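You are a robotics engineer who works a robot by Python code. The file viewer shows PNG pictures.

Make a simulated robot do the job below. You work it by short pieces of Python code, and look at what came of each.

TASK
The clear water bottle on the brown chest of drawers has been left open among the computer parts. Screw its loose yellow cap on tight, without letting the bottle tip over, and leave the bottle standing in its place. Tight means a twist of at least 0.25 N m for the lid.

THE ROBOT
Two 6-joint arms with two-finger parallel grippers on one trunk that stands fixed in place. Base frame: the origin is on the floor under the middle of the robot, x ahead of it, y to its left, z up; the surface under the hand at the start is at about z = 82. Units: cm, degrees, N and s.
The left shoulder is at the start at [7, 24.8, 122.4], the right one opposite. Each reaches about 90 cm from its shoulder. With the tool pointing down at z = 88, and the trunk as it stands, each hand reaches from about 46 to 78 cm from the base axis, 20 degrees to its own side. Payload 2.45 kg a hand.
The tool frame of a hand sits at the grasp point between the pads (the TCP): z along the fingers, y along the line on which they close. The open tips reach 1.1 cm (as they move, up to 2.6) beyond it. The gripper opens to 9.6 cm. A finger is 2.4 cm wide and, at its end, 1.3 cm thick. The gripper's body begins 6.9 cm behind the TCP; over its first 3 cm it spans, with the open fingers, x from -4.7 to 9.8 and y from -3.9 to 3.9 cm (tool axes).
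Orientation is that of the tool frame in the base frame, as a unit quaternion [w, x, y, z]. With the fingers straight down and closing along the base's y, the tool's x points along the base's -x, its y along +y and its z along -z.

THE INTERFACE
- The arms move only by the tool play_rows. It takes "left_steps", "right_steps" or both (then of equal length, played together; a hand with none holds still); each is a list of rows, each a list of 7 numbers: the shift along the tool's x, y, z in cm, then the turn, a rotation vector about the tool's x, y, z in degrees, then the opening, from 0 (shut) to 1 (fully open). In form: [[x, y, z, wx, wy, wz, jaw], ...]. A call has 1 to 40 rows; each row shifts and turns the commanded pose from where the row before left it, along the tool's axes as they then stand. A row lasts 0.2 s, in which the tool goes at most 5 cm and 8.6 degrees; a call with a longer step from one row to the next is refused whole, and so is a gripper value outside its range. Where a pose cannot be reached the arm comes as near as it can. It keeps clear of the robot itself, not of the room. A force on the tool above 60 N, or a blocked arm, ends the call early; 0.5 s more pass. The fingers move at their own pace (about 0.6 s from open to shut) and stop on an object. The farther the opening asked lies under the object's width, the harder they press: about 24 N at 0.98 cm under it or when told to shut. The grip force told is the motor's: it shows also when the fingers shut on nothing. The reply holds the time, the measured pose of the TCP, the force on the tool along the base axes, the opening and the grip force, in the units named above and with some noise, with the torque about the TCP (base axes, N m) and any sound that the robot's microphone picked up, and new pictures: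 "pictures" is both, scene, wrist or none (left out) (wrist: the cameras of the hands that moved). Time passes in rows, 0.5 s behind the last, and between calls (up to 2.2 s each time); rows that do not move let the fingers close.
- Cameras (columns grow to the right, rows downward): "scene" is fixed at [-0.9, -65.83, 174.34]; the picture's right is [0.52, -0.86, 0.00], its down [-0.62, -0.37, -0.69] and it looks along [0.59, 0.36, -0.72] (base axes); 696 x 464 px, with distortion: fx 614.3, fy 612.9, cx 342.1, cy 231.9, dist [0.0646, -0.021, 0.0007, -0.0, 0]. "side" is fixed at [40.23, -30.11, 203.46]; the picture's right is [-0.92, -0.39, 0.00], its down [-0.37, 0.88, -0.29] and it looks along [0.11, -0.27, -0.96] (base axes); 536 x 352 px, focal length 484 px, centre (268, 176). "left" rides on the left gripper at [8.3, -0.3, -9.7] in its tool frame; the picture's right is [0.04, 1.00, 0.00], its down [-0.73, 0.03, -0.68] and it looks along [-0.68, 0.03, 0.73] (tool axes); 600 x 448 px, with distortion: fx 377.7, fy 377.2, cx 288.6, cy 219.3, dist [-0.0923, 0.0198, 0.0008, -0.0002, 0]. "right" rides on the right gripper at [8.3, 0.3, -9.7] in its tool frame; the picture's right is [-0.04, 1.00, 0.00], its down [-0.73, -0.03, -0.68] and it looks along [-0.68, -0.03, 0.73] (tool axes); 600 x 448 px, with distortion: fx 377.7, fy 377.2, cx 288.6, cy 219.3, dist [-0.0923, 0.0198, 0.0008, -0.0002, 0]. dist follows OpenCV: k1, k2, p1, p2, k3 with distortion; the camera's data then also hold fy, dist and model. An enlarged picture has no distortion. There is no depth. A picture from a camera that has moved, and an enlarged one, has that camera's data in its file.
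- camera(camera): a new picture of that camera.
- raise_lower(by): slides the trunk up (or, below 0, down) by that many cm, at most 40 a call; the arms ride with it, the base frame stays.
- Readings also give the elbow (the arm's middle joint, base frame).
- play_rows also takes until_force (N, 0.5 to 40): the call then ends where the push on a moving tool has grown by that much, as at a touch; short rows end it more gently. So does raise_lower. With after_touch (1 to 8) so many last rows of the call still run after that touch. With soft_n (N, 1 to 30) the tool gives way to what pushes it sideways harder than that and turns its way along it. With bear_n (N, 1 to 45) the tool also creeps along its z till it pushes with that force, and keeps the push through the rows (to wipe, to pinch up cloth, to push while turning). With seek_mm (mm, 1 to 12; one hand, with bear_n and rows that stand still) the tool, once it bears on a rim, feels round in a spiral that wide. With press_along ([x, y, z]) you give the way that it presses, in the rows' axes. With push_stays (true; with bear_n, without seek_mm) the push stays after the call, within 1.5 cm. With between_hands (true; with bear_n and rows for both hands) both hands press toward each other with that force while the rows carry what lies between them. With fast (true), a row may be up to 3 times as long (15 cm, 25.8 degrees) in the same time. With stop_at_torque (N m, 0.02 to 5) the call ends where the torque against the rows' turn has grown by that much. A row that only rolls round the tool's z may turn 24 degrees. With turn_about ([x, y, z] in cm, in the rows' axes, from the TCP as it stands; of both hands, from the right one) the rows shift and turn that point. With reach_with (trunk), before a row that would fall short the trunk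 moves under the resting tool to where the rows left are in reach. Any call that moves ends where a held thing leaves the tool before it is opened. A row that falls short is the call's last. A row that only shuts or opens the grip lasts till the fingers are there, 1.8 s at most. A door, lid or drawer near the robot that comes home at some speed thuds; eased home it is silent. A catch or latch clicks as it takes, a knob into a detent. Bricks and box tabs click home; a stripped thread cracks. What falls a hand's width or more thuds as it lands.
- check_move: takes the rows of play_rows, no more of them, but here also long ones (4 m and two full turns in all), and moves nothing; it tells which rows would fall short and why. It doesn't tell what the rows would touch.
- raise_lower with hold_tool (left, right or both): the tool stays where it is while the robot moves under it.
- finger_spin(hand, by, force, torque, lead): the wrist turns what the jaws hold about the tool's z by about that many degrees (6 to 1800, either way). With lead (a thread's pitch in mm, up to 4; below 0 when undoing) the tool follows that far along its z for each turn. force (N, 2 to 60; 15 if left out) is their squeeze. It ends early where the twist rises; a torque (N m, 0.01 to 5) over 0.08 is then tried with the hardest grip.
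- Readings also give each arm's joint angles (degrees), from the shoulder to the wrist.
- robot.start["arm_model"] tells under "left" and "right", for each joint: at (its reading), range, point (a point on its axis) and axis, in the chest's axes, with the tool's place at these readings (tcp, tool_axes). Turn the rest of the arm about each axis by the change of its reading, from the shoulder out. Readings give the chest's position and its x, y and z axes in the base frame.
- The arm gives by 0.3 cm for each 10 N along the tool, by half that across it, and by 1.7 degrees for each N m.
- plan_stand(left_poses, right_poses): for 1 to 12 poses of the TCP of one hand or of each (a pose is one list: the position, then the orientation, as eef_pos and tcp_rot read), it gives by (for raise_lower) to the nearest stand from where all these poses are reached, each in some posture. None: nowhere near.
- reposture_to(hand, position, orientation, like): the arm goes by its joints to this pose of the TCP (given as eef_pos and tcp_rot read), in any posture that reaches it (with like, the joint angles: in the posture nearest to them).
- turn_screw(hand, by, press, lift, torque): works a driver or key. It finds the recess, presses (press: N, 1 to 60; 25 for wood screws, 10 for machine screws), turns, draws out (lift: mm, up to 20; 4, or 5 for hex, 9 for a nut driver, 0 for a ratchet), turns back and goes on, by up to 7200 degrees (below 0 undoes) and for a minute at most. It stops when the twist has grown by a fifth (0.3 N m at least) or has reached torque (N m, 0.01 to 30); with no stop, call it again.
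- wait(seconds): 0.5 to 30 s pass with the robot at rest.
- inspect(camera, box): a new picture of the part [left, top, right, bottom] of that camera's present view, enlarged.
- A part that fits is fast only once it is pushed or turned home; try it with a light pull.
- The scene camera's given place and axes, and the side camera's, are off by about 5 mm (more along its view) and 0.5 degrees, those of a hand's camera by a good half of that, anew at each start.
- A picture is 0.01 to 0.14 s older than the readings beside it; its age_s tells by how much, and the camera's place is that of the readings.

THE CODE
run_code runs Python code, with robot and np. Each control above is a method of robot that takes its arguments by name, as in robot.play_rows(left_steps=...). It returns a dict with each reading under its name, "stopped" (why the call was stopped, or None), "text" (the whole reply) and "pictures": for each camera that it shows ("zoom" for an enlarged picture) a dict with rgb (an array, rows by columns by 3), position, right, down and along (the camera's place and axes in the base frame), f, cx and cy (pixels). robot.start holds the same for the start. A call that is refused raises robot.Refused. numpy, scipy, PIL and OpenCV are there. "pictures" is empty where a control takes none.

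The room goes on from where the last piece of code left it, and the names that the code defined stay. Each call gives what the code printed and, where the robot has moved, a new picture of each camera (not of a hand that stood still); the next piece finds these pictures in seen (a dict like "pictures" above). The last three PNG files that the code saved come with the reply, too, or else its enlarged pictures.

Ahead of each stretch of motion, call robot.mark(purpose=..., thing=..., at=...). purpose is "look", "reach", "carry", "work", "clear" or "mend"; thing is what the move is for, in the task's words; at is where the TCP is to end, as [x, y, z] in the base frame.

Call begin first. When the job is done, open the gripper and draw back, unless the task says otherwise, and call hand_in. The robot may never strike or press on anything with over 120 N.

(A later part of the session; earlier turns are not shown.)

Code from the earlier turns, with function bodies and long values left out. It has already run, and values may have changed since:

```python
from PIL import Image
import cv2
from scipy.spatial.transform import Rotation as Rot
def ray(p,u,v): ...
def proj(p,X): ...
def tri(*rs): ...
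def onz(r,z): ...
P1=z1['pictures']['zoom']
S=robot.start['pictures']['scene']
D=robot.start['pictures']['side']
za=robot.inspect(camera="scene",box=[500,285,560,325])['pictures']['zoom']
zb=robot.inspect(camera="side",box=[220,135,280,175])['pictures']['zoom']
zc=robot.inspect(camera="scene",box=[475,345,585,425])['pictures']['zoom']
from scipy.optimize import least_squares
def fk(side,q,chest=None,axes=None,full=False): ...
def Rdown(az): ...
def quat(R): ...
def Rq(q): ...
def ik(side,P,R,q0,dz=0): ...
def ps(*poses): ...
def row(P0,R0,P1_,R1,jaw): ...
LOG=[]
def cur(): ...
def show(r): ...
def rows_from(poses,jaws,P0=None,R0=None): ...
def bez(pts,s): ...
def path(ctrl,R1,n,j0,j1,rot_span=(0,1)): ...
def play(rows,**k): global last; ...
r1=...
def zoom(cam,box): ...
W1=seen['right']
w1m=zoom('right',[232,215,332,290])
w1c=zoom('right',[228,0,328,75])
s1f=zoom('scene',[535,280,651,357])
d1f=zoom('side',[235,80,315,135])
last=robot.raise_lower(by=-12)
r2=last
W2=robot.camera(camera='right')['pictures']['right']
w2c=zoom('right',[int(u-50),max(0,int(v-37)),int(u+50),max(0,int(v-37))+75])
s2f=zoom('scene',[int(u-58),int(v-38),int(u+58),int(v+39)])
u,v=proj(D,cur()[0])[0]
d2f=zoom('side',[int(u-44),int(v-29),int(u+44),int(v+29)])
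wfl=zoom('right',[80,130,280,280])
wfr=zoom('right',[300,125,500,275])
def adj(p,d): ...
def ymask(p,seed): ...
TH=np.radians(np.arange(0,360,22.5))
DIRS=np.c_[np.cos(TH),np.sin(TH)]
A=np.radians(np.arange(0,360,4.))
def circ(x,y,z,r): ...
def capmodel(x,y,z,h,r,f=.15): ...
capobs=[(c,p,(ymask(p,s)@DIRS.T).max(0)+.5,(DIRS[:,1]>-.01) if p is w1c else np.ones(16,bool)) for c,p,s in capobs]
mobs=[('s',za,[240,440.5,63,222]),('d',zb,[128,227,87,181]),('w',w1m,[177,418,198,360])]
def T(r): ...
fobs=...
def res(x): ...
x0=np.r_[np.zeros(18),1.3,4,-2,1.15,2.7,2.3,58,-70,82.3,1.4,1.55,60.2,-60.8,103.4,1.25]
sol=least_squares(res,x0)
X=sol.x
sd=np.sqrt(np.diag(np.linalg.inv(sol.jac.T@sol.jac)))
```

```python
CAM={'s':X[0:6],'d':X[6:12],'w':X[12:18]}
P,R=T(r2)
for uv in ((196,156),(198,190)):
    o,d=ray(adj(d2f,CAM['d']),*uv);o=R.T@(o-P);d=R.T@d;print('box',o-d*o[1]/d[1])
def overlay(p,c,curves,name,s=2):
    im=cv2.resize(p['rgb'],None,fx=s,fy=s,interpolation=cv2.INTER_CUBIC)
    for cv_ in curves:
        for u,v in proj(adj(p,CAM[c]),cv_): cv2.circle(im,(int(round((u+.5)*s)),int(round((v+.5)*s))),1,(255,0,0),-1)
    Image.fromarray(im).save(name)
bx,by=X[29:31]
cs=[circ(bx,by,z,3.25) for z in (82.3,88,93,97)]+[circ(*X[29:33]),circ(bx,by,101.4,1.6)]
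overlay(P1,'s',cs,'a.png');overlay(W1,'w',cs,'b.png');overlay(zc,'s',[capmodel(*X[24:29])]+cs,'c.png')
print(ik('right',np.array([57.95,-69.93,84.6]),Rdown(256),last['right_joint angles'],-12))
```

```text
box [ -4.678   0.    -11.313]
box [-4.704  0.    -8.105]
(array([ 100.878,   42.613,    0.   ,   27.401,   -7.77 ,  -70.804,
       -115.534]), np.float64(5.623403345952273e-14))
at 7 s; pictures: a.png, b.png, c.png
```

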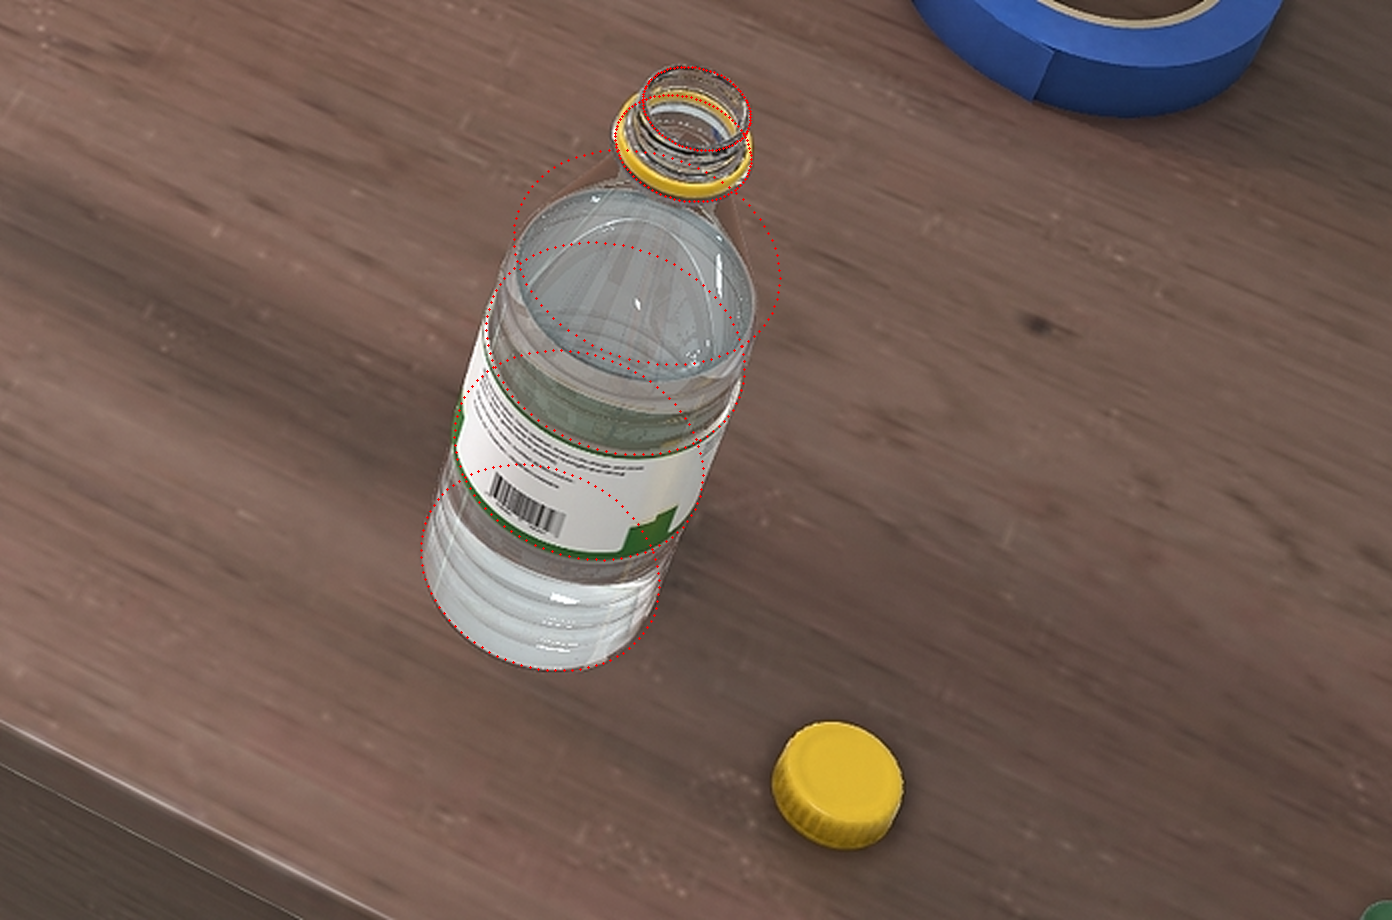

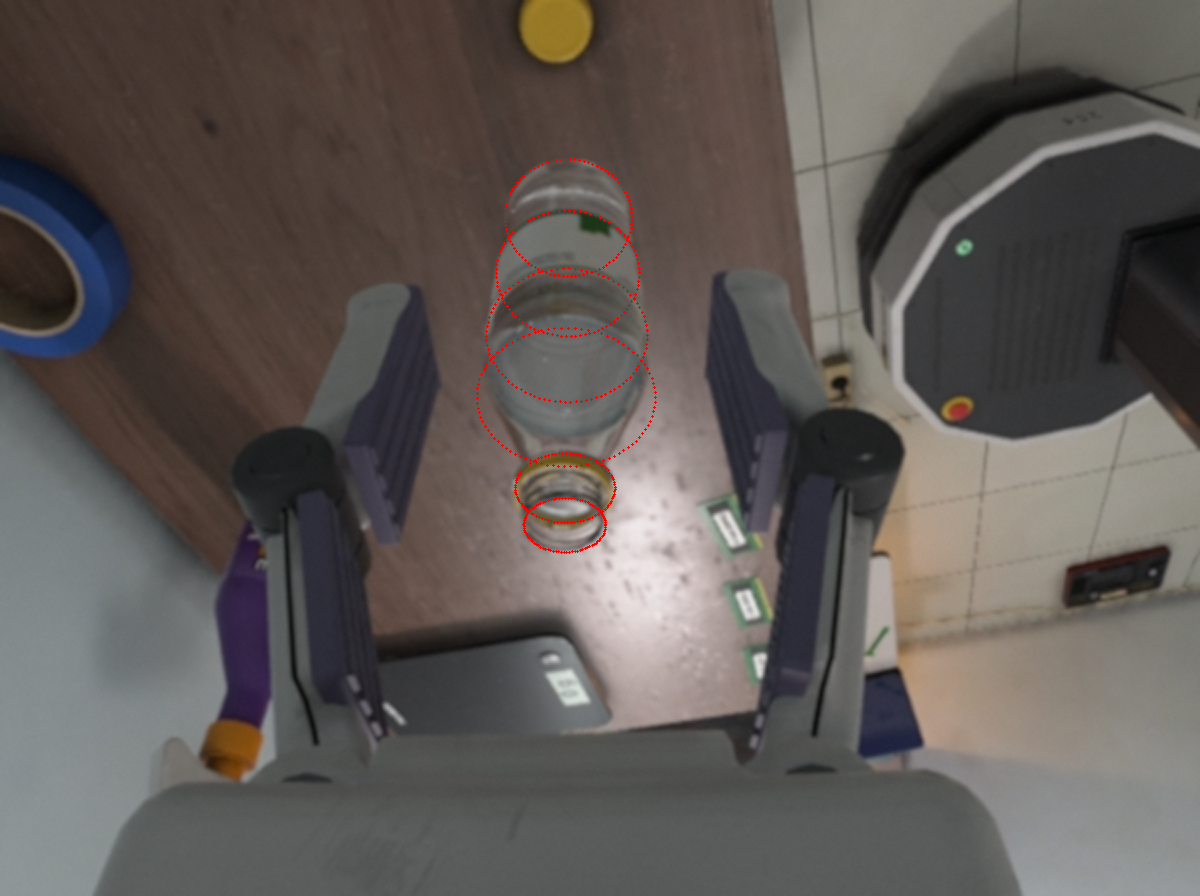

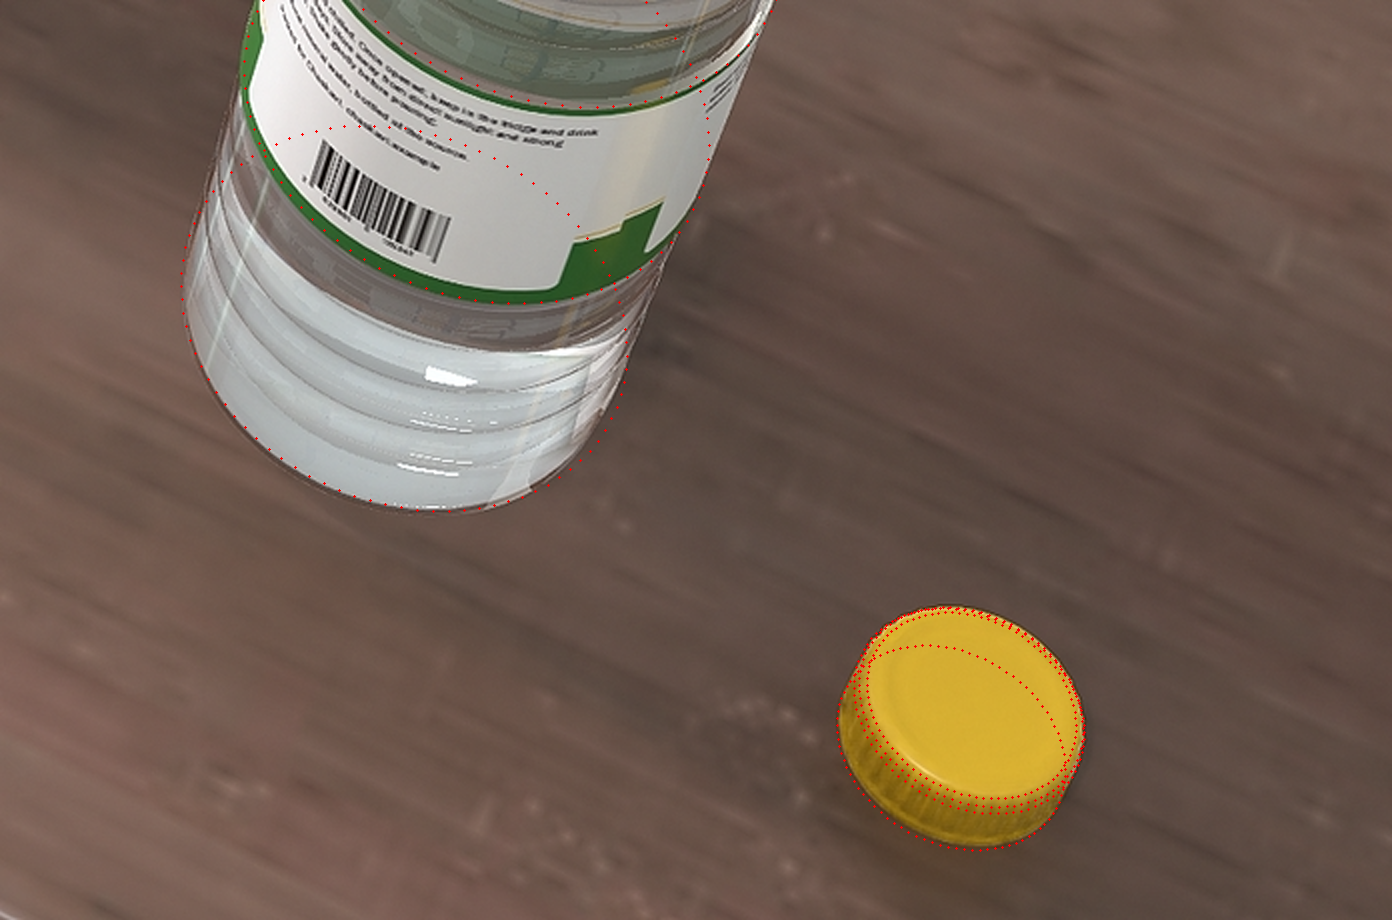

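```python
goal=[57.95,-69.93,85.0]
poses,jaws=path([[57.8,-69.95,92.5],[57.95,-69.95,89],goal],Rdown(256),12,.55,.55)
rows=rows_from(poses,jaws)
c=robot.check_move(right_steps=rows)['text'];print(c)
if 'every row' in c:
    robot.mark(purpose="reach",thing="yellow cap",at=[57.95,-69.93,84.6])
    r3=play(rows,pictures="none")
    w3c=zoom('right',[190,70,390,220])
    s3f=zoom('scene',[480,360,596,437])
    d3f=zoom('side',[220,120,308,178])
```

```text
every row is in reach
stopped: None
time_s: 9.5
right_eef_pos: [58.0, -70.01, 84.78]
right_tcp_rot: [-0.002, -0.618, 0.786, 0.001]
right_force: [0.3, -0.5, -0.3]
right_torque: [-0.02, 0.0, 0.01]
right_opening: 5.4
right_finger_force: 0.1
right_joint angles: [103.8, 43.1, 0.0, 30.9, -10.1, -69.4, -115.0]
right_elbow: [34.49, -50.24, 113.97]
right joints allow a turn about the tool's z of: [280.0, -50.0]
trunk travel left (down, up): [-58.8, 25.2]
chest position: [0.48, -0.06, 110.48]
chest axes: [[1.0, 0.0, -0.0042], [0.0, 1.0, 0.0018], [0.0042, -0.0018, 1.0]]
at 10 s; pictures: scene, right, side, 046_zoom.png, 047_zoom.png, 048_zoom.png
```

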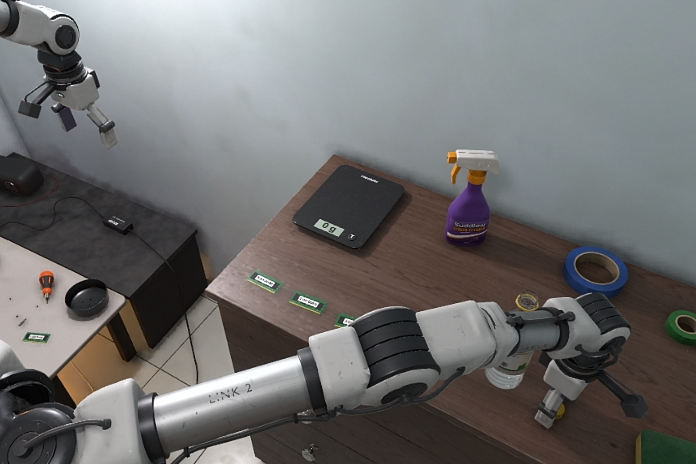

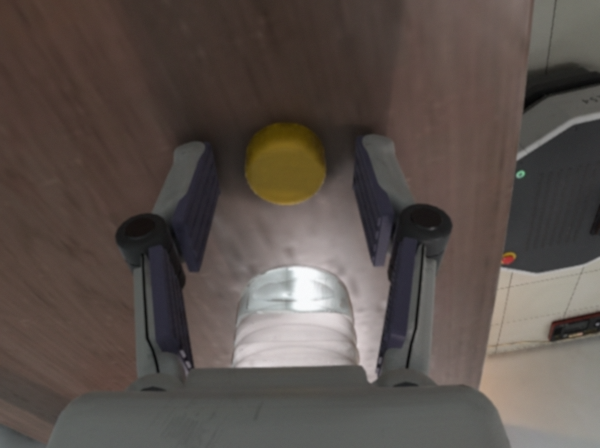

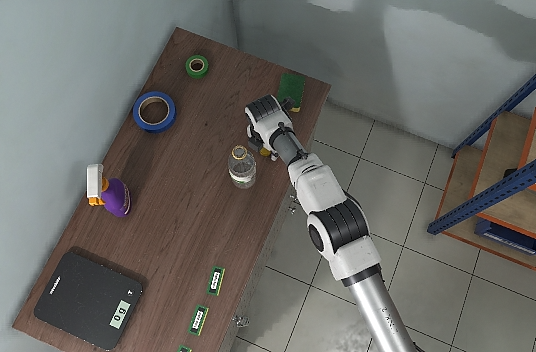

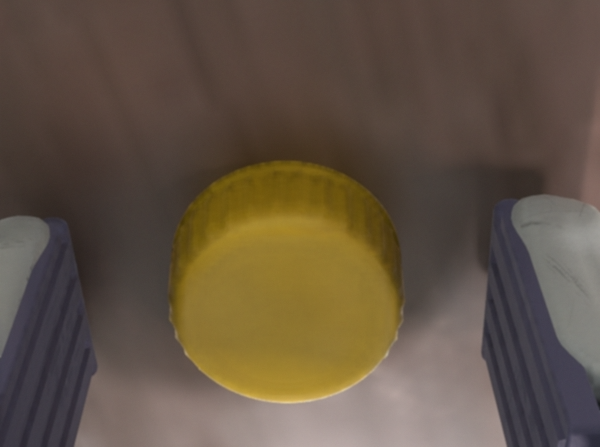

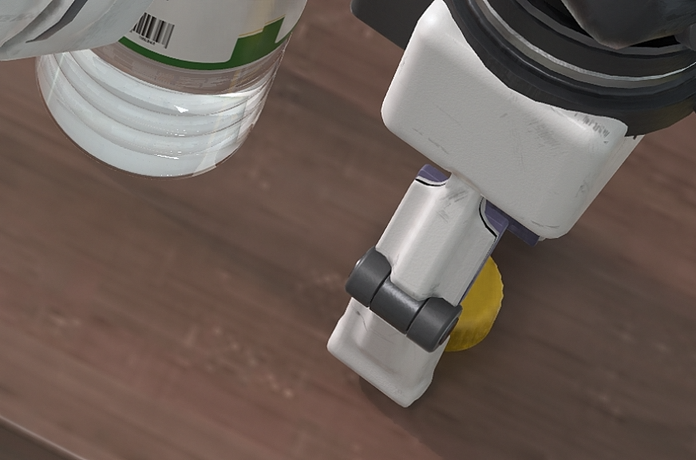

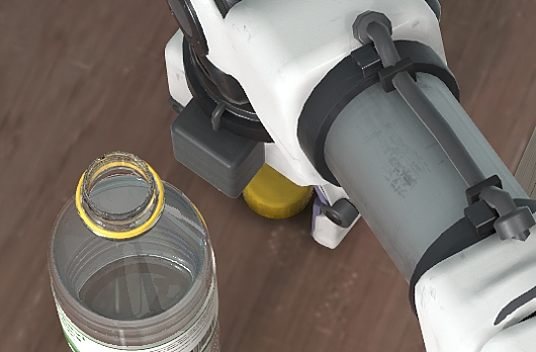

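```python
capobs.append(('w',w3c,(ymask(w3c,(285,300))@DIRS.T).max(0)+.5,np.ones(16,bool)))
fobs+=[('s',s3f,r3,'k',1,1,(448,329)),('d',d3f,r3,'k',-1,1,(335,215))]
def solve():
    global X,CAM,sol
    sol=least_squares(res,X);X=sol.x;cov=np.linalg.inv(sol.jac.T@sol.jac);sd=np.sqrt(np.diag(cov))
    for n,a,b in (('scene',0,6),('side',6,12),('hand',12,18),('knuckle',18,21),('tip',21,24),('cap',24,29),('mouth',29,33)): print(n,X[a:b],sd[a:b])
    print(sol.cost,'touch z',X[23]+X[26],np.sqrt(cov[23,23]+cov[26,26]+2*cov[23,26]))
    CAM={'s':X[0:6],'d':X[6:12],'w':X[12:18]}
solve()
P,R=T(r3);print('cap in tool',R.T@(X[24:27]-P))
overlay(w3c,'w',[capmodel(*X[24:29])],'a.png')
```

```text
scene [ 0.071  0.022 -0.875  0.09  -0.125  0.32 ] [0.292 0.255 0.437 0.144 0.197 0.221]
side [ 0.254  0.163 -0.3    0.002 -0.275  0.276] [0.247 0.281 0.622 0.132 0.118 0.316]
hand [ 0.111 -0.098  0.066  0.088 -0.095 -0.282] [0.041 0.169 0.19  0.121 0.151 0.152]
knuckle [ 1.345  3.893 -2.269] [0.048 0.037 0.245]
tip [1.191 2.687 2.447] [0.032 0.029 0.25 ]
cap [ 58.177 -69.914  81.668   1.294   1.571] [0.032 0.044 0.263 0.093 0.015]
mouth [ 60.27  -60.754 103.067   1.256] [0.046 0.056 0.246 0.012]
55.92449710487933 touch z 84.11538762847479 0.10539754016206875
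cap in tool [-0.141 -0.162  3.111]
at 10 s; pictures: a.png
```

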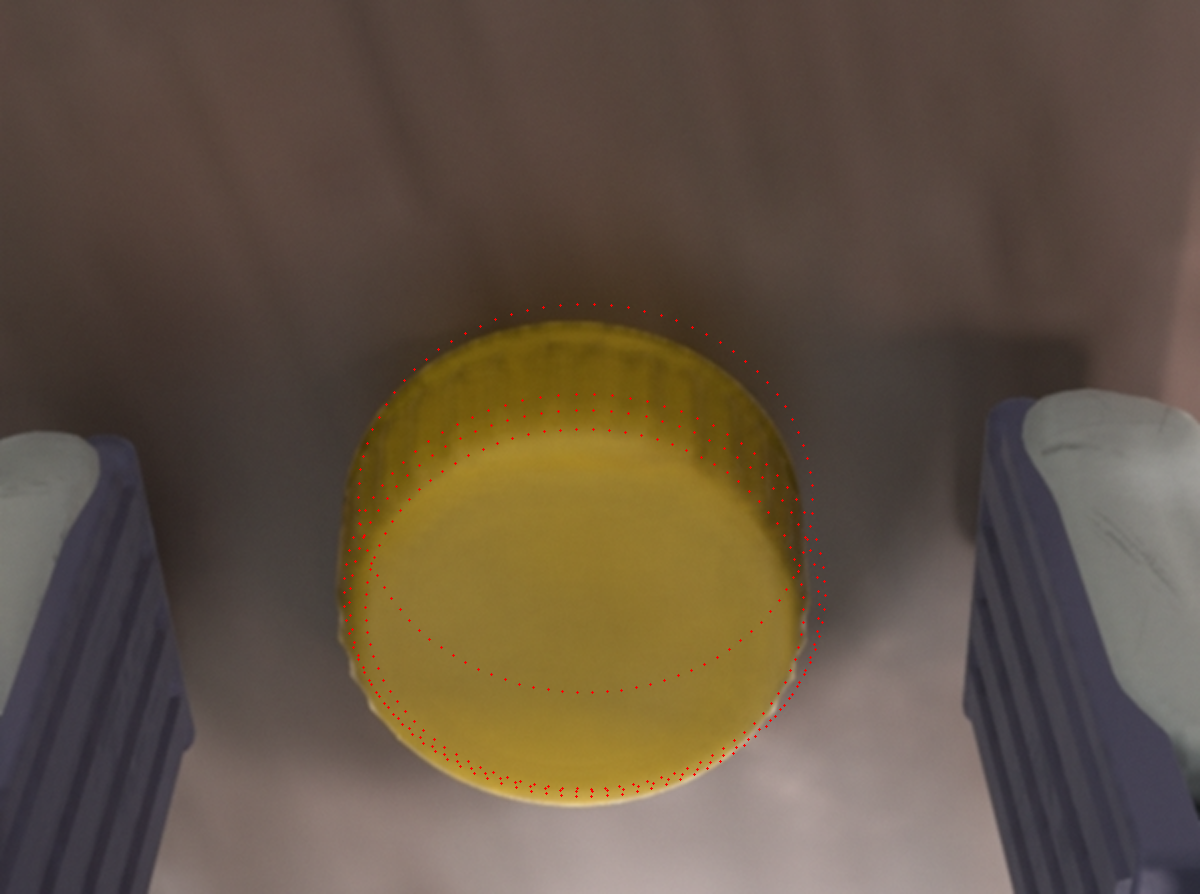

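```python
stops=[r1,r2,r3]
picstop={id(w1c):0,id(w1m):0,id(w2c):1,id(wfl):1,id(wfr):1,id(w3c):2}
def sidx(r): return [i for i,s in enumerate(stops) if s is r][0]
def truepose(x,i):
    P,R=T(stops[i]);e=x[33+6*i:39+6*i];return P+e[:3],Rot.from_rotvec(np.radians(e[3:])).as_matrix()@R
# nominal hand camera in tool frame, averaged over the stops
Cw=np.mean([T(r)[1].T@np.c_[p['right'],p['down'],p['along']] for r,p in ((r1,w1c),(r2,w2c),(r3,w3c))],0)
cw=np.mean([T(r)[1].T@(p['position']-T(r)[0]) for r,p in ((r1,w1c),(r2,w2c),(r3,w3c))],0)
print([T(r)[1].T@(p['position']-T(r)[0]) for r,p in ((r1,w1c),(r2,w2c),(r3,w3c))])
def camat(p,P,R):
    q=dict(p);q['position']=P+R@cw;q['right'],q['down'],q['along']=(R@Cw).T;return q
def getcam(x,c,p):
    if c=='w': return adj(camat(p,*truepose(x,picstop[id(p)])),x[12:18])
    return adj(p,x[0:6] if c=='s' else x[6:12])
def res(x):
    k=x[18:21];t=x[21:24];cp=x[24:29];m=x[29:33]
    o=[x[0:6]/[.4,.4,.8,.4,.4,.4],x[6:12]/[.4,.4,.8,.4,.4,.4],x[12:18]/[.25,.25,.3,.25,.25,.25],[(t[0]-1.17)/.05,(t[1]-2.7)/.05,(t[2]-2.35)/.1]]
    o.append(x[33:]/np.tile([.15,.15,.15,.25,.25,.25],len(stops)))
    for c,p,sup,ok in capobs: o.append((((proj(getcam(x,c,p),capmodel(*cp))@DIRS.T).max(0)-sup)/3)[ok])
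    for c,p,b in mobs:
        q=proj(getcam(x,c,p),circ(*m));o.append((np.array([q[:,0].min(),q[:,0].max(),q[:,1].min(),q[:,1].max()])-b)/2.5)
    for c,p,r,w,sx,sy,uv in fobs:
        P,R=truepose(x,sidx(r));Y=P+R@((k if w=='k' else t)*[sx,sy,1]);o.append((proj(getcam(x,c,p),Y)[0]-uv)/(4 if c=='w' else 2))
    return np.concatenate(o)
X=np.r_[X[:33],np.zeros(18)];solve();print(X[33:].reshape(-1,6))
P,R=truepose(X,2);print('cap in tool',R.T@(X[24:27]-P),'tool z',R[:,2])
```

```text
[array([ 8.205,  0.194, -9.771]), array([ 8.294,  0.401, -9.821]), array([ 8.221,  0.169, -9.994])]
scene [-0.003 -0.146 -0.496 -0.101 -0.05   0.321] [0.297 0.276 0.501 0.168 0.202 0.232]
side [ 0.13   0.175  0.179  0.013 -0.138  0.06 ] [0.298 0.296 0.639 0.15  0.147 0.315]
hand [ 0.189 -0.097 -0.111  0.142  0.095  0.074] [0.051 0.08  0.126 0.187 0.2   0.169]
knuckle [ 1.305  3.982 -2.298] [0.042 0.036 0.115]
tip [1.191 2.715 2.355] [0.026 0.027 0.094]
cap [ 57.999 -69.95   81.683   1.317   1.571] [0.1   0.102 0.179 0.074 0.014]
mouth [ 60.102 -60.756 103.092   1.256] [0.1   0.101 0.151 0.013]
10.430414335371307 touch z 84.03816884234652 0.14691742448210196
[[ 0.031  0.02  -0.098  0.105 -0.001  0.13 ]
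 [-0.019 -0.028 -0.032 -0.07   0.02  -0.03 ]
 [ 0.011 -0.007  0.116 -0.072  0.053 -0.049]]
cap in tool [-0.072  0.013  3.213] tool z [-0.005 -0.002 -1.   ]
at 10 s; pictures: none, as the robot has not moved
```

```python
t=robot.camera(camera='right');print(t['text']);print(t['pictures']['right']['position'],w3c['position'])
robot.mark(purpose="reach",thing="yellow cap",at=[58.0,-69.95,84.4])
r4=play([[-.04,0,.2,0,0,0,.48],[-.03,0,.2,0,0,0,.41],[0,0,0,0,0,0,0.0]],pictures="none")
w4c=zoom('right',[190,70,390,220])
s4f=zoom('scene',[480,360,596,437])
d4f=zoom('side',[220,120,308,178])
print(T(r4)[1].T@(w4c['position']-T(r4)[0]))
```

```text
taken
[ 55.94 -77.95  94.79] [ 55.94 -77.95  94.79]
stopped: None
time_s: 10.6
right_eef_pos: [58.22, -70.03, 84.5]
right_tcp_rot: [-0.001, -0.619, 0.785, 0.001]
right_force: [-0.3, 0.2, 2.4]
right_torque: [0.0, -0.1, -0.01]
right_opening: 3.16
right_finger_force: 24.1
right_joint angles: [102.5, 42.9, 0.0, 29.4, -9.0, -70.0, -115.5]
right_elbow: [35.1, -50.22, 113.35]
right joints allow a turn about the tool's z of: [280.0, -50.0]
trunk travel left (down, up): [-58.8, 25.2]
chest position: [0.43, -0.01, 110.49]
chest axes: [[1.0, 0.0, -0.0038], [0.0, 1.0, 0.0012], [0.0038, -0.0012, 1.0]]
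[ 8.448  0.337 -9.796]
at 11 s; pictures: scene, right, side, 052_zoom.png, 053_zoom.png, 054_zoom.png
```

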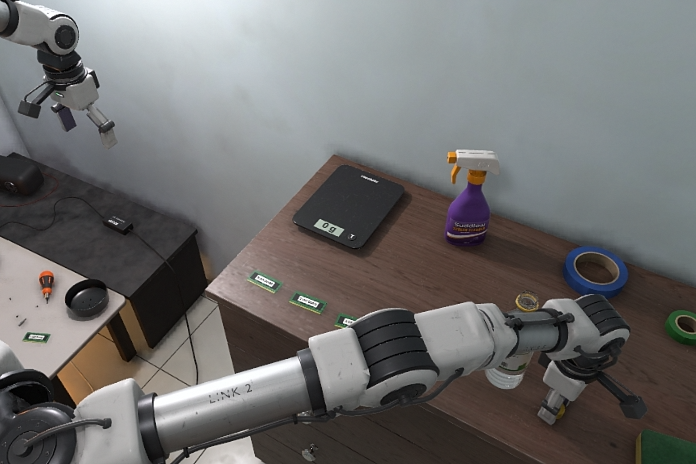

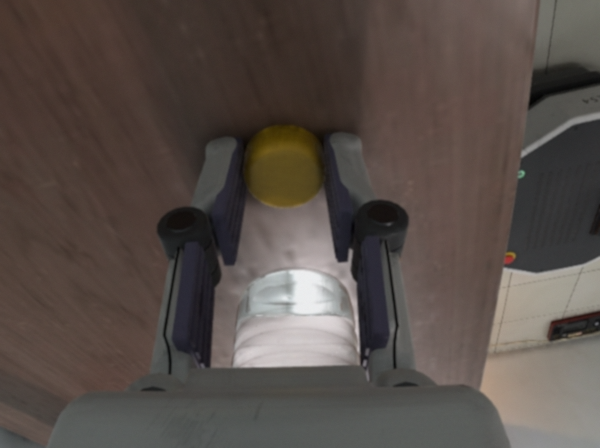

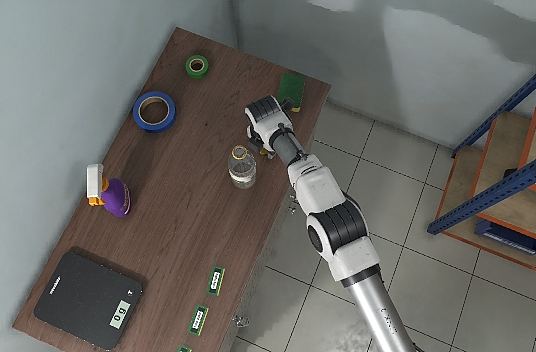

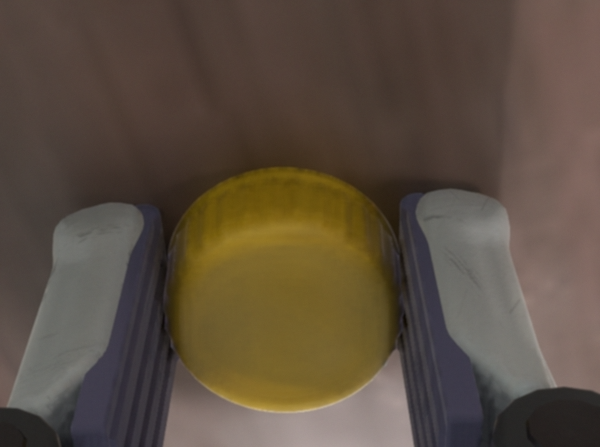

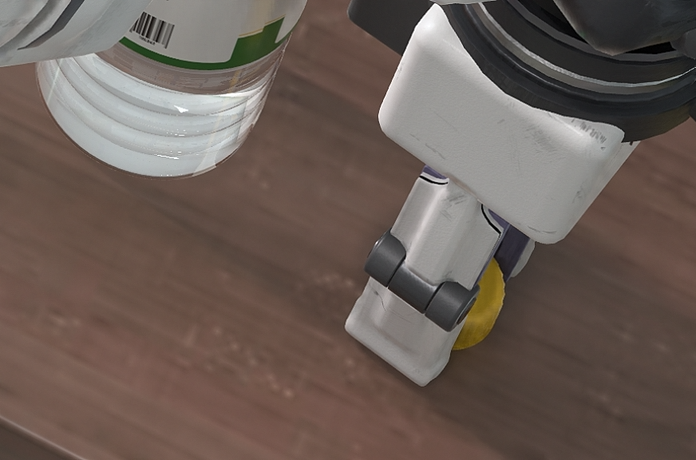

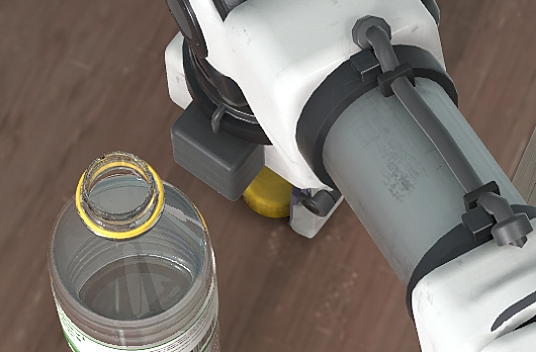

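```python
cw=np.array([8.28,0.28,-9.76])
def tcp_from_cam(p):
    C=np.c_[p['right'],p['down'],p['along']];U,_,Vt=np.linalg.svd(C@np.linalg.inv(Cw));R=U@Vt
    return p['position']-R@cw,R
for r,p in ((r1,w1c),(r2,w2c),(r3,w3c),(r4,w4c)):
    a=tcp_from_cam(p);b=fk('right',r['right_joint angles'],r['chest position'],r['chest axes'])
    print(T(r)[0],a[0],b[0],T(r)[1][:,2],a[1][:,2],b[1][:,2])
def cur():
    p=robot.camera(camera='right')['pictures']['right'];P,R=tcp_from_cam(p);P2_,R2=T(last)
    return .7*P+.3*P2_,Rot.from_matrix([R,R2]).mean([.7,.3]).as_matrix()
goal=[60.12,-60.76,106.8]
poses,jaws=path([[57.8,-70.2,96],[54.5,-69.5,108],[58.5,-62.5,111],goal],Rdown(320),20,0,0,rot_span=(.25,1))
q=last['right_joint angles']
for p,R in poses:
    q,e=ik('right',p,R,q,-12);print(p,round(np.hypot(p[0]-60.1,p[1]+60.76),1),q.round(0),round(e,2))
rows=rows_from(poses,jaws)
print(robot.check_move(right_steps=rows)['text'],np.abs(np.array(rows)).max(0))
```

```text
[ 57.19 -69.57 108.63] [ 57.274 -69.506 108.647] [ 56.865 -69.532 108.935] [ 0.004 -0.005 -1.   ] [ 0.002 -0.004 -1.   ] [ 0.005 -0.006 -1.   ]
[ 57.19 -69.44  96.64] [ 57.062 -69.439  96.686] [ 56.759 -69.391  97.052] [ 0.002 -0.003 -1.   ] [ 0.002 -0.005 -1.   ] [ 0.007 -0.006 -1.   ]
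[ 58.   -70.01  84.78] [ 58.148 -69.976  85.021] [ 57.582 -69.907  85.259] [-0.004 -0.001 -1.   ] [-0.002 -0.001 -1.   ] [ 0.001 -0.001 -1.   ]
[ 58.22 -70.03  84.5 ] [ 58.149 -70.167  84.553] [ 57.654 -69.885  85.002] [-0.003  0.    -1.   ] [-0.002  0.002 -1.   ] [ 0.001  0.001 -1.   ]
[ 58.164 -70.127  84.722] 9.6 [  98.   42.    0.   23.   -6.  -73. -117.] 0.0
[ 58.142 -70.129  85.271] 9.6 [  99.   42.    0.   24.   -7.  -74. -116.] 0.0
[ 58.097 -70.129  86.172] 9.6 [ 101.   43.    0.   25.   -8.  -74. -116.] 0.0
[ 58.019 -70.121  87.401] 9.6 [ 103.   43.    0.   26.   -9.  -74. -116.] 0.0
[ 57.901 -70.094  88.926] 9.6 [ 106.   43.    0.   28.  -11.  -74. -115.] 0.0
[ 57.743 -70.032  90.71 ] 9.6 [ 109.   43.    0.   30.  -13.  -75. -115.] 0.0
[ 57.55  -69.916  92.707] 9.5 [ 112.   43.    0.   31.  -16.  -76. -116.] 0.0
[ 57.338 -69.722  94.864] 9.4 [ 116.   43.    0.   33.  -18.  -77. -119.] 0.0
[ 57.13  -69.423  97.127] 9.2 [ 119.   43.    0.   34.  -20.  -79. -122.] 0.0
[ 56.959 -68.989  99.428] 8.8 [ 122.   43.    0.   35.  -22.  -81. -127.] 0.0
[ 56.863 -68.387 101.696] 8.3 [ 125.   42.    0.   36.  -23.  -82. -132.] 0.0
[ 56.885 -67.586 103.841] 7.5 [ 127.   42.    0.   36.  -24.  -84. -137.] 0.0
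[ 57.074 -66.563 105.75 ] 6.5 [ 129.   41.    0.   37.  -24.  -85. -143.] 0.0
[ 57.471 -65.317 107.267] 5.3 [ 131.   39.    0.   38.  -24.  -86. -148.] 0.0
[ 58.082 -63.923 108.192] 3.8 [ 132.   38.    0.   39.  -24.  -87. -153.] 0.0
[ 58.804 -62.602 108.376] 2.3 [ 132.   37.    0.   40.  -23.  -86. -157.] 0.0
[ 59.431 -61.633 107.976] 1.1 [ 131.   36.    0.   41.  -23.  -85. -160.] 0.0
[ 59.843 -61.083 107.398] 0.4 [ 131.   35.    0.   42.  -22.  -84. -163.] 0.0
[ 60.056 -60.83  106.959] 0.1 [ 131.   35.    0.   42.  -22.  -84. -165.] 0.0
[ 60.12 -60.76 106.8 ] 0.0 [ 131.   35.    0.   42.  -22.  -83. -165.] 0.0
every row is in reach [1.015 1.338 2.301 0.012 0.015 6.646 0.   ]
at 11 s; pictures: scene, side
```

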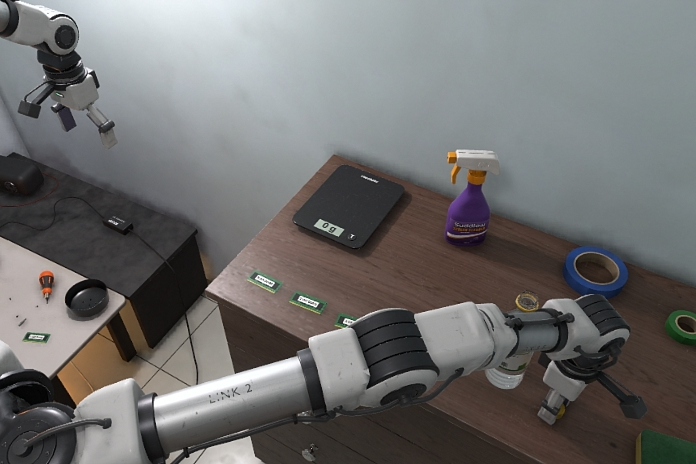

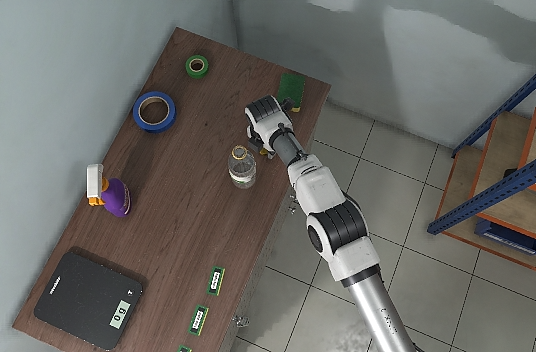

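```python
robot.mark(purpose="carry",thing="yellow cap",at=[60.12,-60.76,105.2])
r5=play(rows,pictures="none")
w5c=zoom('right',[190,70,390,220])
s5f=zoom('scene',[475,255,591,332])
d5f=zoom('side',[197,120,285,178])
print(cur())
```

```text
stopped: None
time_s: 14.9
right_eef_pos: [60.05, -60.59, 106.74]
right_tcp_rot: [-0.003, 0.939, -0.344, 0.0]
right_force: [0.3, 1.2, 0.0]
right_torque: [-0.01, 0.0, -0.04]
right_opening: 3.16
right_finger_force: 23.7
right_joint angles: [133.1, 35.4, 0.0, 45.5, -23.2, -82.2, -163.9]
right_elbow: [31.53, -46.32, 129.08]
right joints allow a turn about the tool's z of: [330.0, 0.0]
trunk travel left (down, up): [-58.8, 25.2]
chest position: [0.47, -0.02, 110.48]
chest axes: [[1.0, 0.0, -0.0042], [0.0, 1.0, 0.0014], [0.0042, -0.0014, 1.0]]
(array([ 60.025, -60.648, 106.879]), array([[ 0.763, -0.647,  0.002],
       [-0.647, -0.763,  0.006],
       [-0.003, -0.006, -1.   ]]))
at 15 s; pictures: scene, right, side, 061_zoom.png, 062_zoom.png, 063_zoom.png
```

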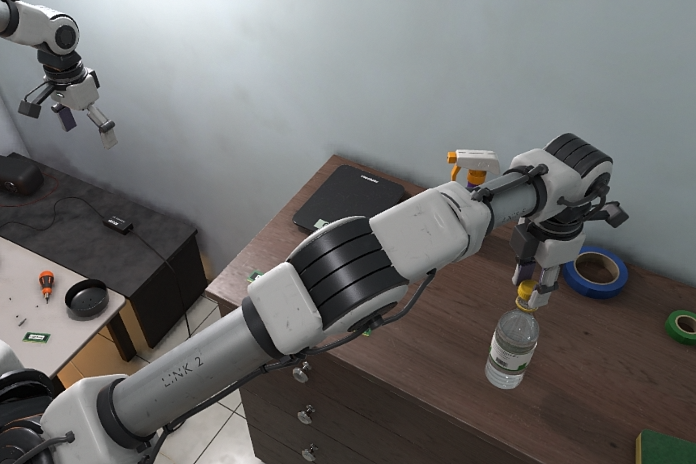

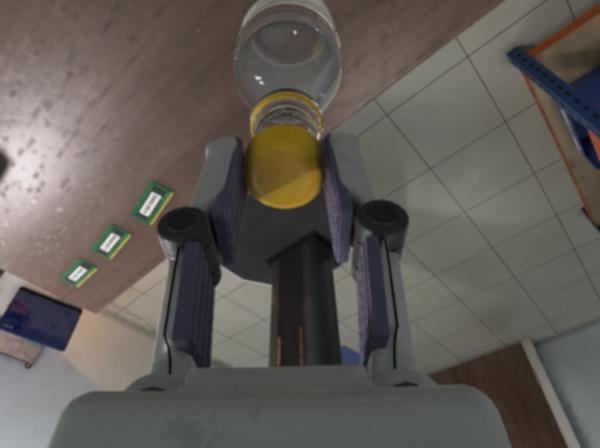

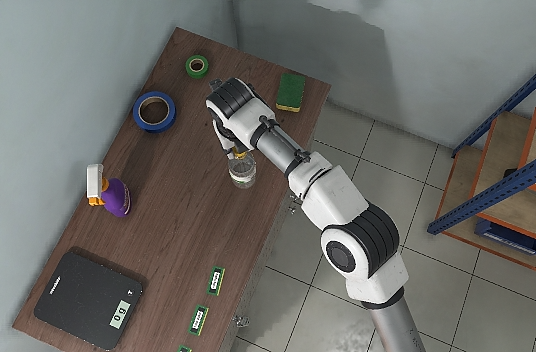

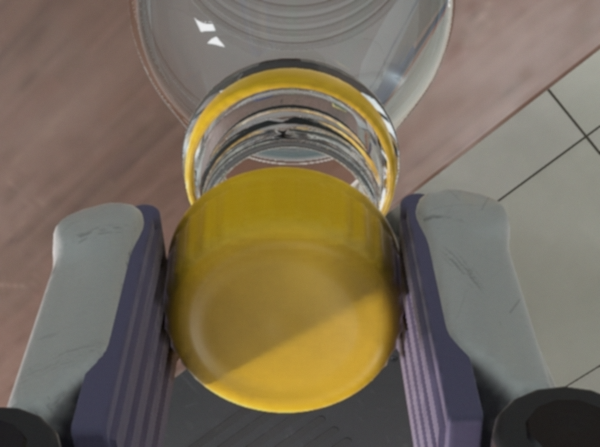

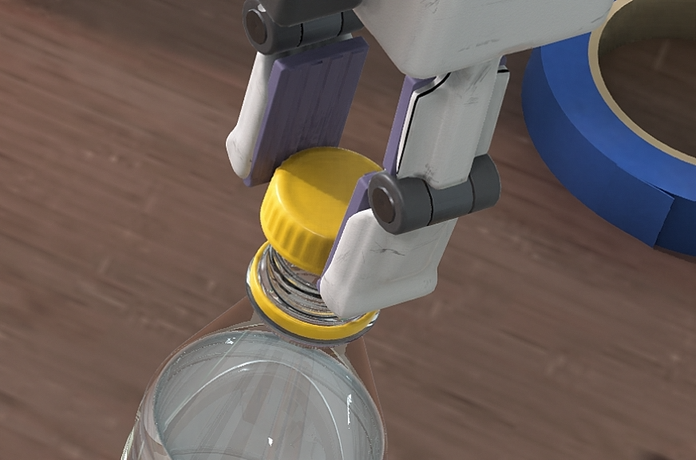

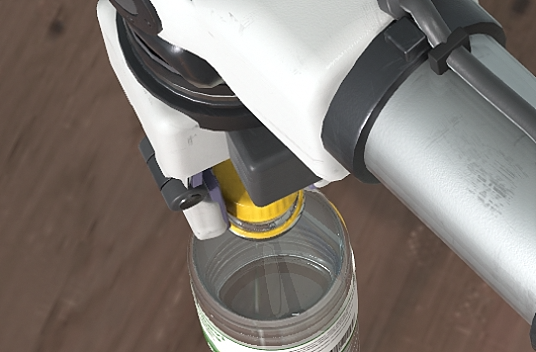

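```python
# flange circle from earlier pictures
fl=[('s',za,[184,446,None,324]),('d',zb,[112,243,None,217]),('w',w1m,[149,451,56,None])]
def bb(q): return np.array([q[:,0].min(),q[:,0].max(),q[:,1].min(),q[:,1].max()])
def rb(q,b): return [a-c for a,c in zip(bb(q),b) if c is not None]
f=least_squares(lambda y:np.concatenate([rb(proj(getcam(X,c,p),circ(*y)),b) for c,p,b in fl]),[60.1,-60.76,101.3,1.7]);FL=f.x;print('flange',FL,f.fun)
P5,R5=cur()
h_s=ymask(s5f,(310,200));h_w=ymask(w4c,(285,300))
sup_s=(h_s@DIRS.T).max(0)+.5
print(np.c_[np.degrees(TH),sup_s])
def parts(y):
    P=y[:3];c=P+R5@y[3:6];cm=capmodel(*c,X[27],X[28]);w=adj(camat(w5c,P,R5),CAM['w']);return P,c,cm,w
def r5f(y):
    P,c,cm,w=parts(y)
    o=[(P-P5)/.15,(y[3:6]-[0,0,2.8])/[.15,.05,.15]]
    o.append(np.array(rb(proj(w,circ(*FL)),[183,401,58,None]))/2)
    o.append(np.array(rb(proj(w,cm),[165,403,167,413]))/2)
    q=proj(adj(s5f,CAM['s']),cm);o.append(np.array(rb(q,[260,None,147,None]))/1.5)
    q=proj(adj(d5f,CAM['d']),cm);o.append(np.array(rb(q,[None,None,None,222]))/1.5)
    return np.concatenate(o)
f=least_squares(r5f,np.r_[P5,0,0,2.8]);print(f.x,f.fun.round(1))
P,c,cm,w=parts(f.x);print('cap bottom',c,'mouth',X[29:32],'flange',FL[:3])
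overlay(s5f,'s',[cm,circ(*FL)],'a.png');overlay(d5f,'d',[cm,circ(*FL)],'b.png');overlay(camat(w5c,P,R5),'w',[cm,circ(*FL),circ(*X[29:33])],'c.png')
```

```text
flange [ 60.105 -60.781 101.364   1.651] [-0.381 -1.304  4.011  4.468  3.617  1.315 -3.173 -2.57   3.643]
[[   0.     379.5  ]
 [  22.5    415.707]
 [  45.     420.521]
 [  67.5    376.102]
 [  90.     274.5  ]
 [ 112.5    153.67 ]
 [ 135.      12.521]
 [ 157.5   -129.917]
 [ 180.    -252.5  ]
 [ 202.5   -317.196]
 [ 225.    -313.455]
 [ 247.5   -253.969]
 [ 270.    -146.5  ]
 [ 292.5     -5.159]
 [ 315.     149.7  ]
 [ 337.5    286.36 ]]
[ 60.029 -60.582 106.961  -0.023   0.023   2.992] [ 0.   0.4  0.5 -0.2  0.5  1.3  0.8 -0.6 -0.  -1.4  0.9 -0.3  0.6  0.3
  0.4  0.3]
cap bottom [ 60.002 -60.566 103.969] mouth [ 60.102 -60.756 103.092] flange [ 60.105 -60.781 101.364]
at 15 s; pictures: a.png, b.png, c.png
```

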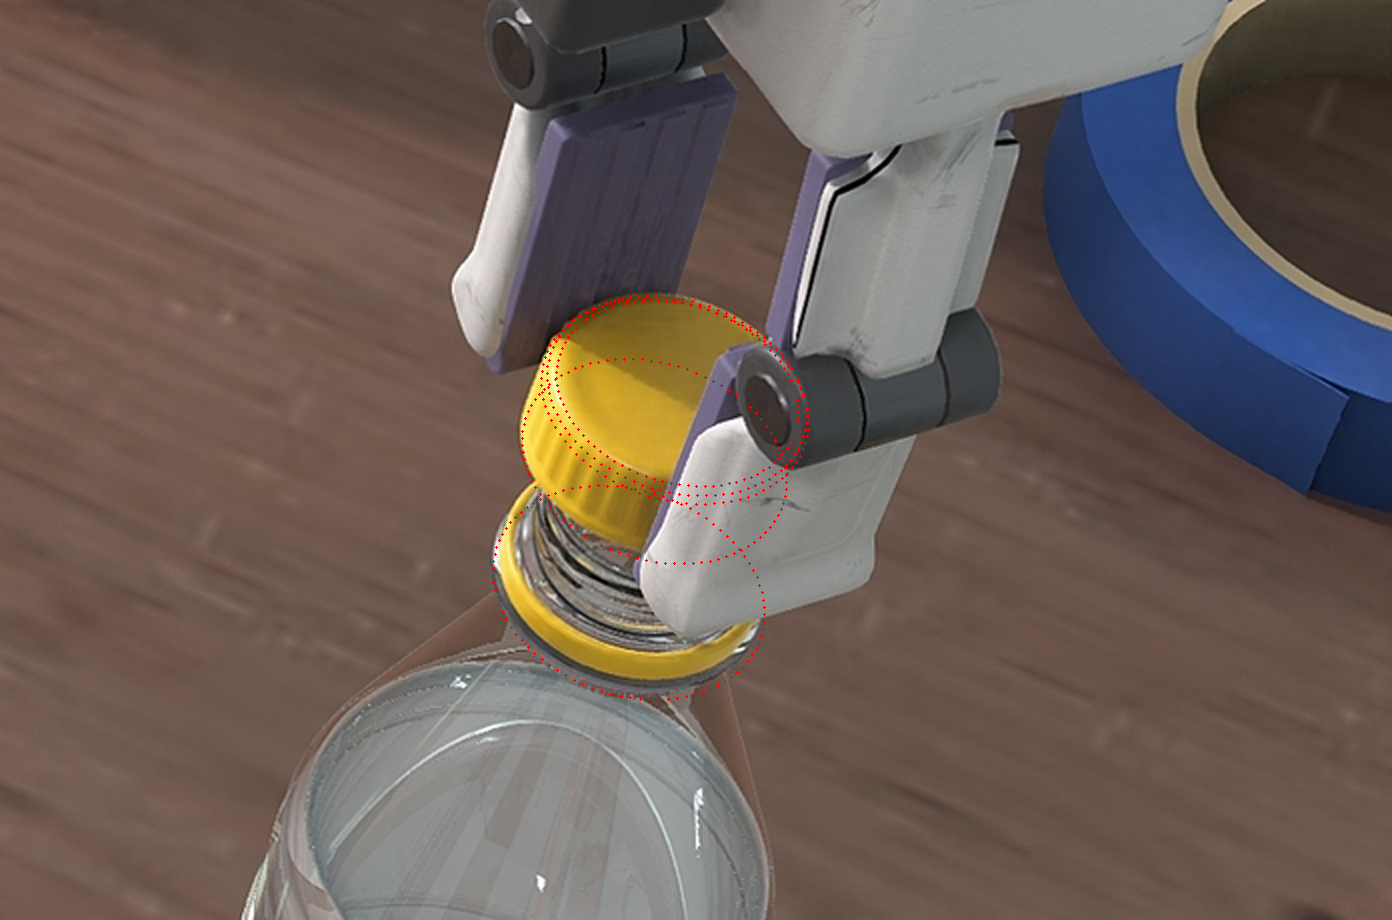

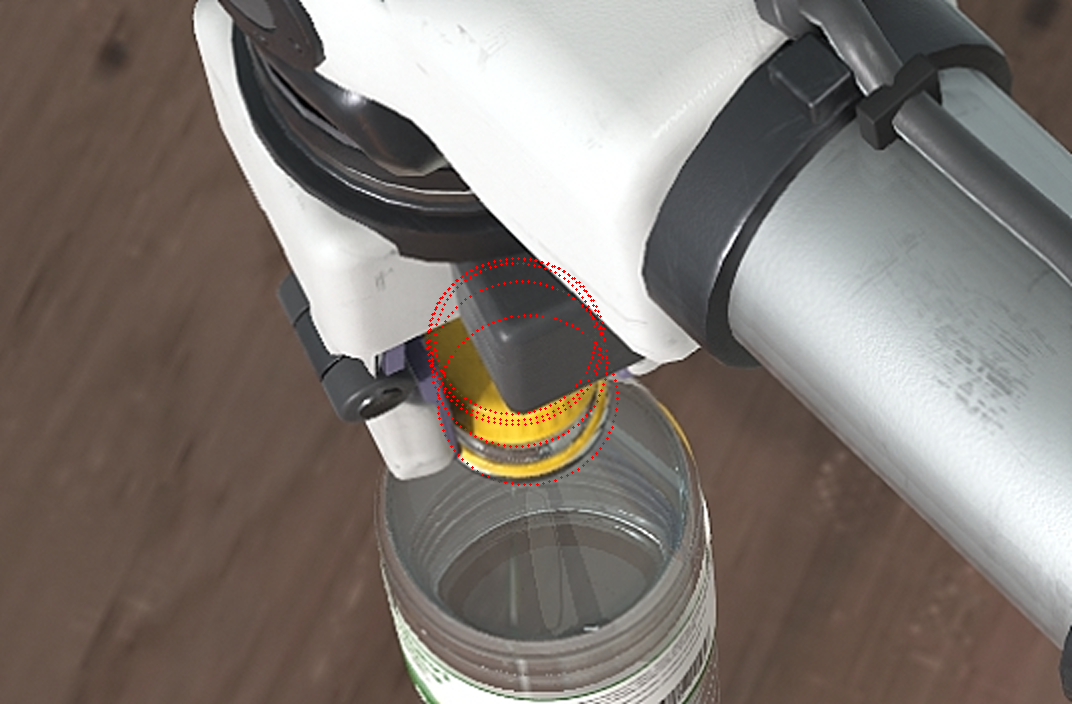

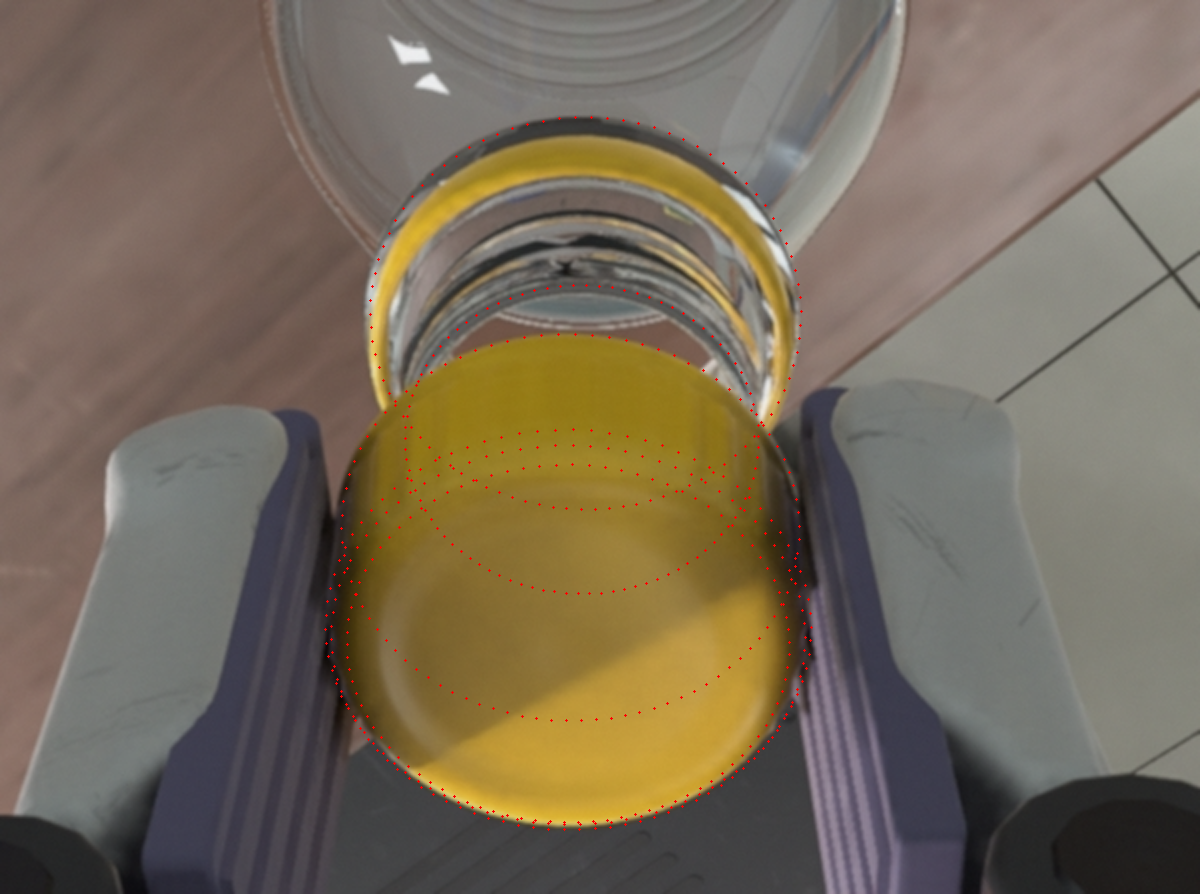

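```python
P0,R0=cur();az=np.degrees(np.arctan2(R0[1,0],R0[0,0]));Rt=Rdown(az)
d=np.array([.11,-.18,0])
poses=[(P0+d*.8+[0,0,-.2],Rt)]+[(P0+d+[0,0,-z],Rt) for z in np.r_[.45,.7,np.arange(.85,2.2,.12)]]
rows=rows_from(poses,[0]*len(poses),P0,R0)
robot.mark(purpose="carry",thing="yellow cap",at=[60.12,-60.78,105.3])
r6=play(rows,pictures="none",until_force=3.5)
w6c=zoom('right',[190,70,390,220])
s6f=zoom('scene',[475,255,591,332])
s6b=zoom('scene',[460,280,600,430])
print(cur())
```

```text
stopped: stopped in row 11 (right hand): the force on the tool changed by as much as was asked; the commanded pose now lies on the row's line, as far along as the tool got
time_s: 17.6
right_eef_pos: [60.1, -60.75, 105.21]
right_tcp_rot: [0.003, 0.939, -0.344, -0.001]
right_force: [-0.5, 0.3, -1.2]
right_torque: [0.03, 0.14, 0.01]
right_opening: 3.16
right_finger_force: 24.0
right_joint angles: [132.5, 35.7, 0.0, 47.2, -23.9, -80.1, -163.4]
right_elbow: [31.66, -46.94, 128.32]
right joints allow a turn about the tool's z of: [330.0, 0.0]
trunk travel left (down, up): [-58.9, 25.1]
chest position: [0.46, -0.04, 110.48]
chest axes: [[1.0, -0.0001, -0.0041], [0.0001, 1.0, 0.0015], [0.0041, -0.0015, 1.0]]
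stopped in row 11 (right hand): the force on the tool changed by as much as was asked; the commanded pose now lies on the row's line, as far along as the tool got
(array([ 60.029, -60.811, 105.249]), array([[ 0.763, -0.647, -0.005],
       [-0.647, -0.763, -0.004],
       [-0.001,  0.006, -1.   ]]))
at 18 s; pictures: scene, right, side, 069_zoom.png, 070_zoom.png, 071_zoom.png
```

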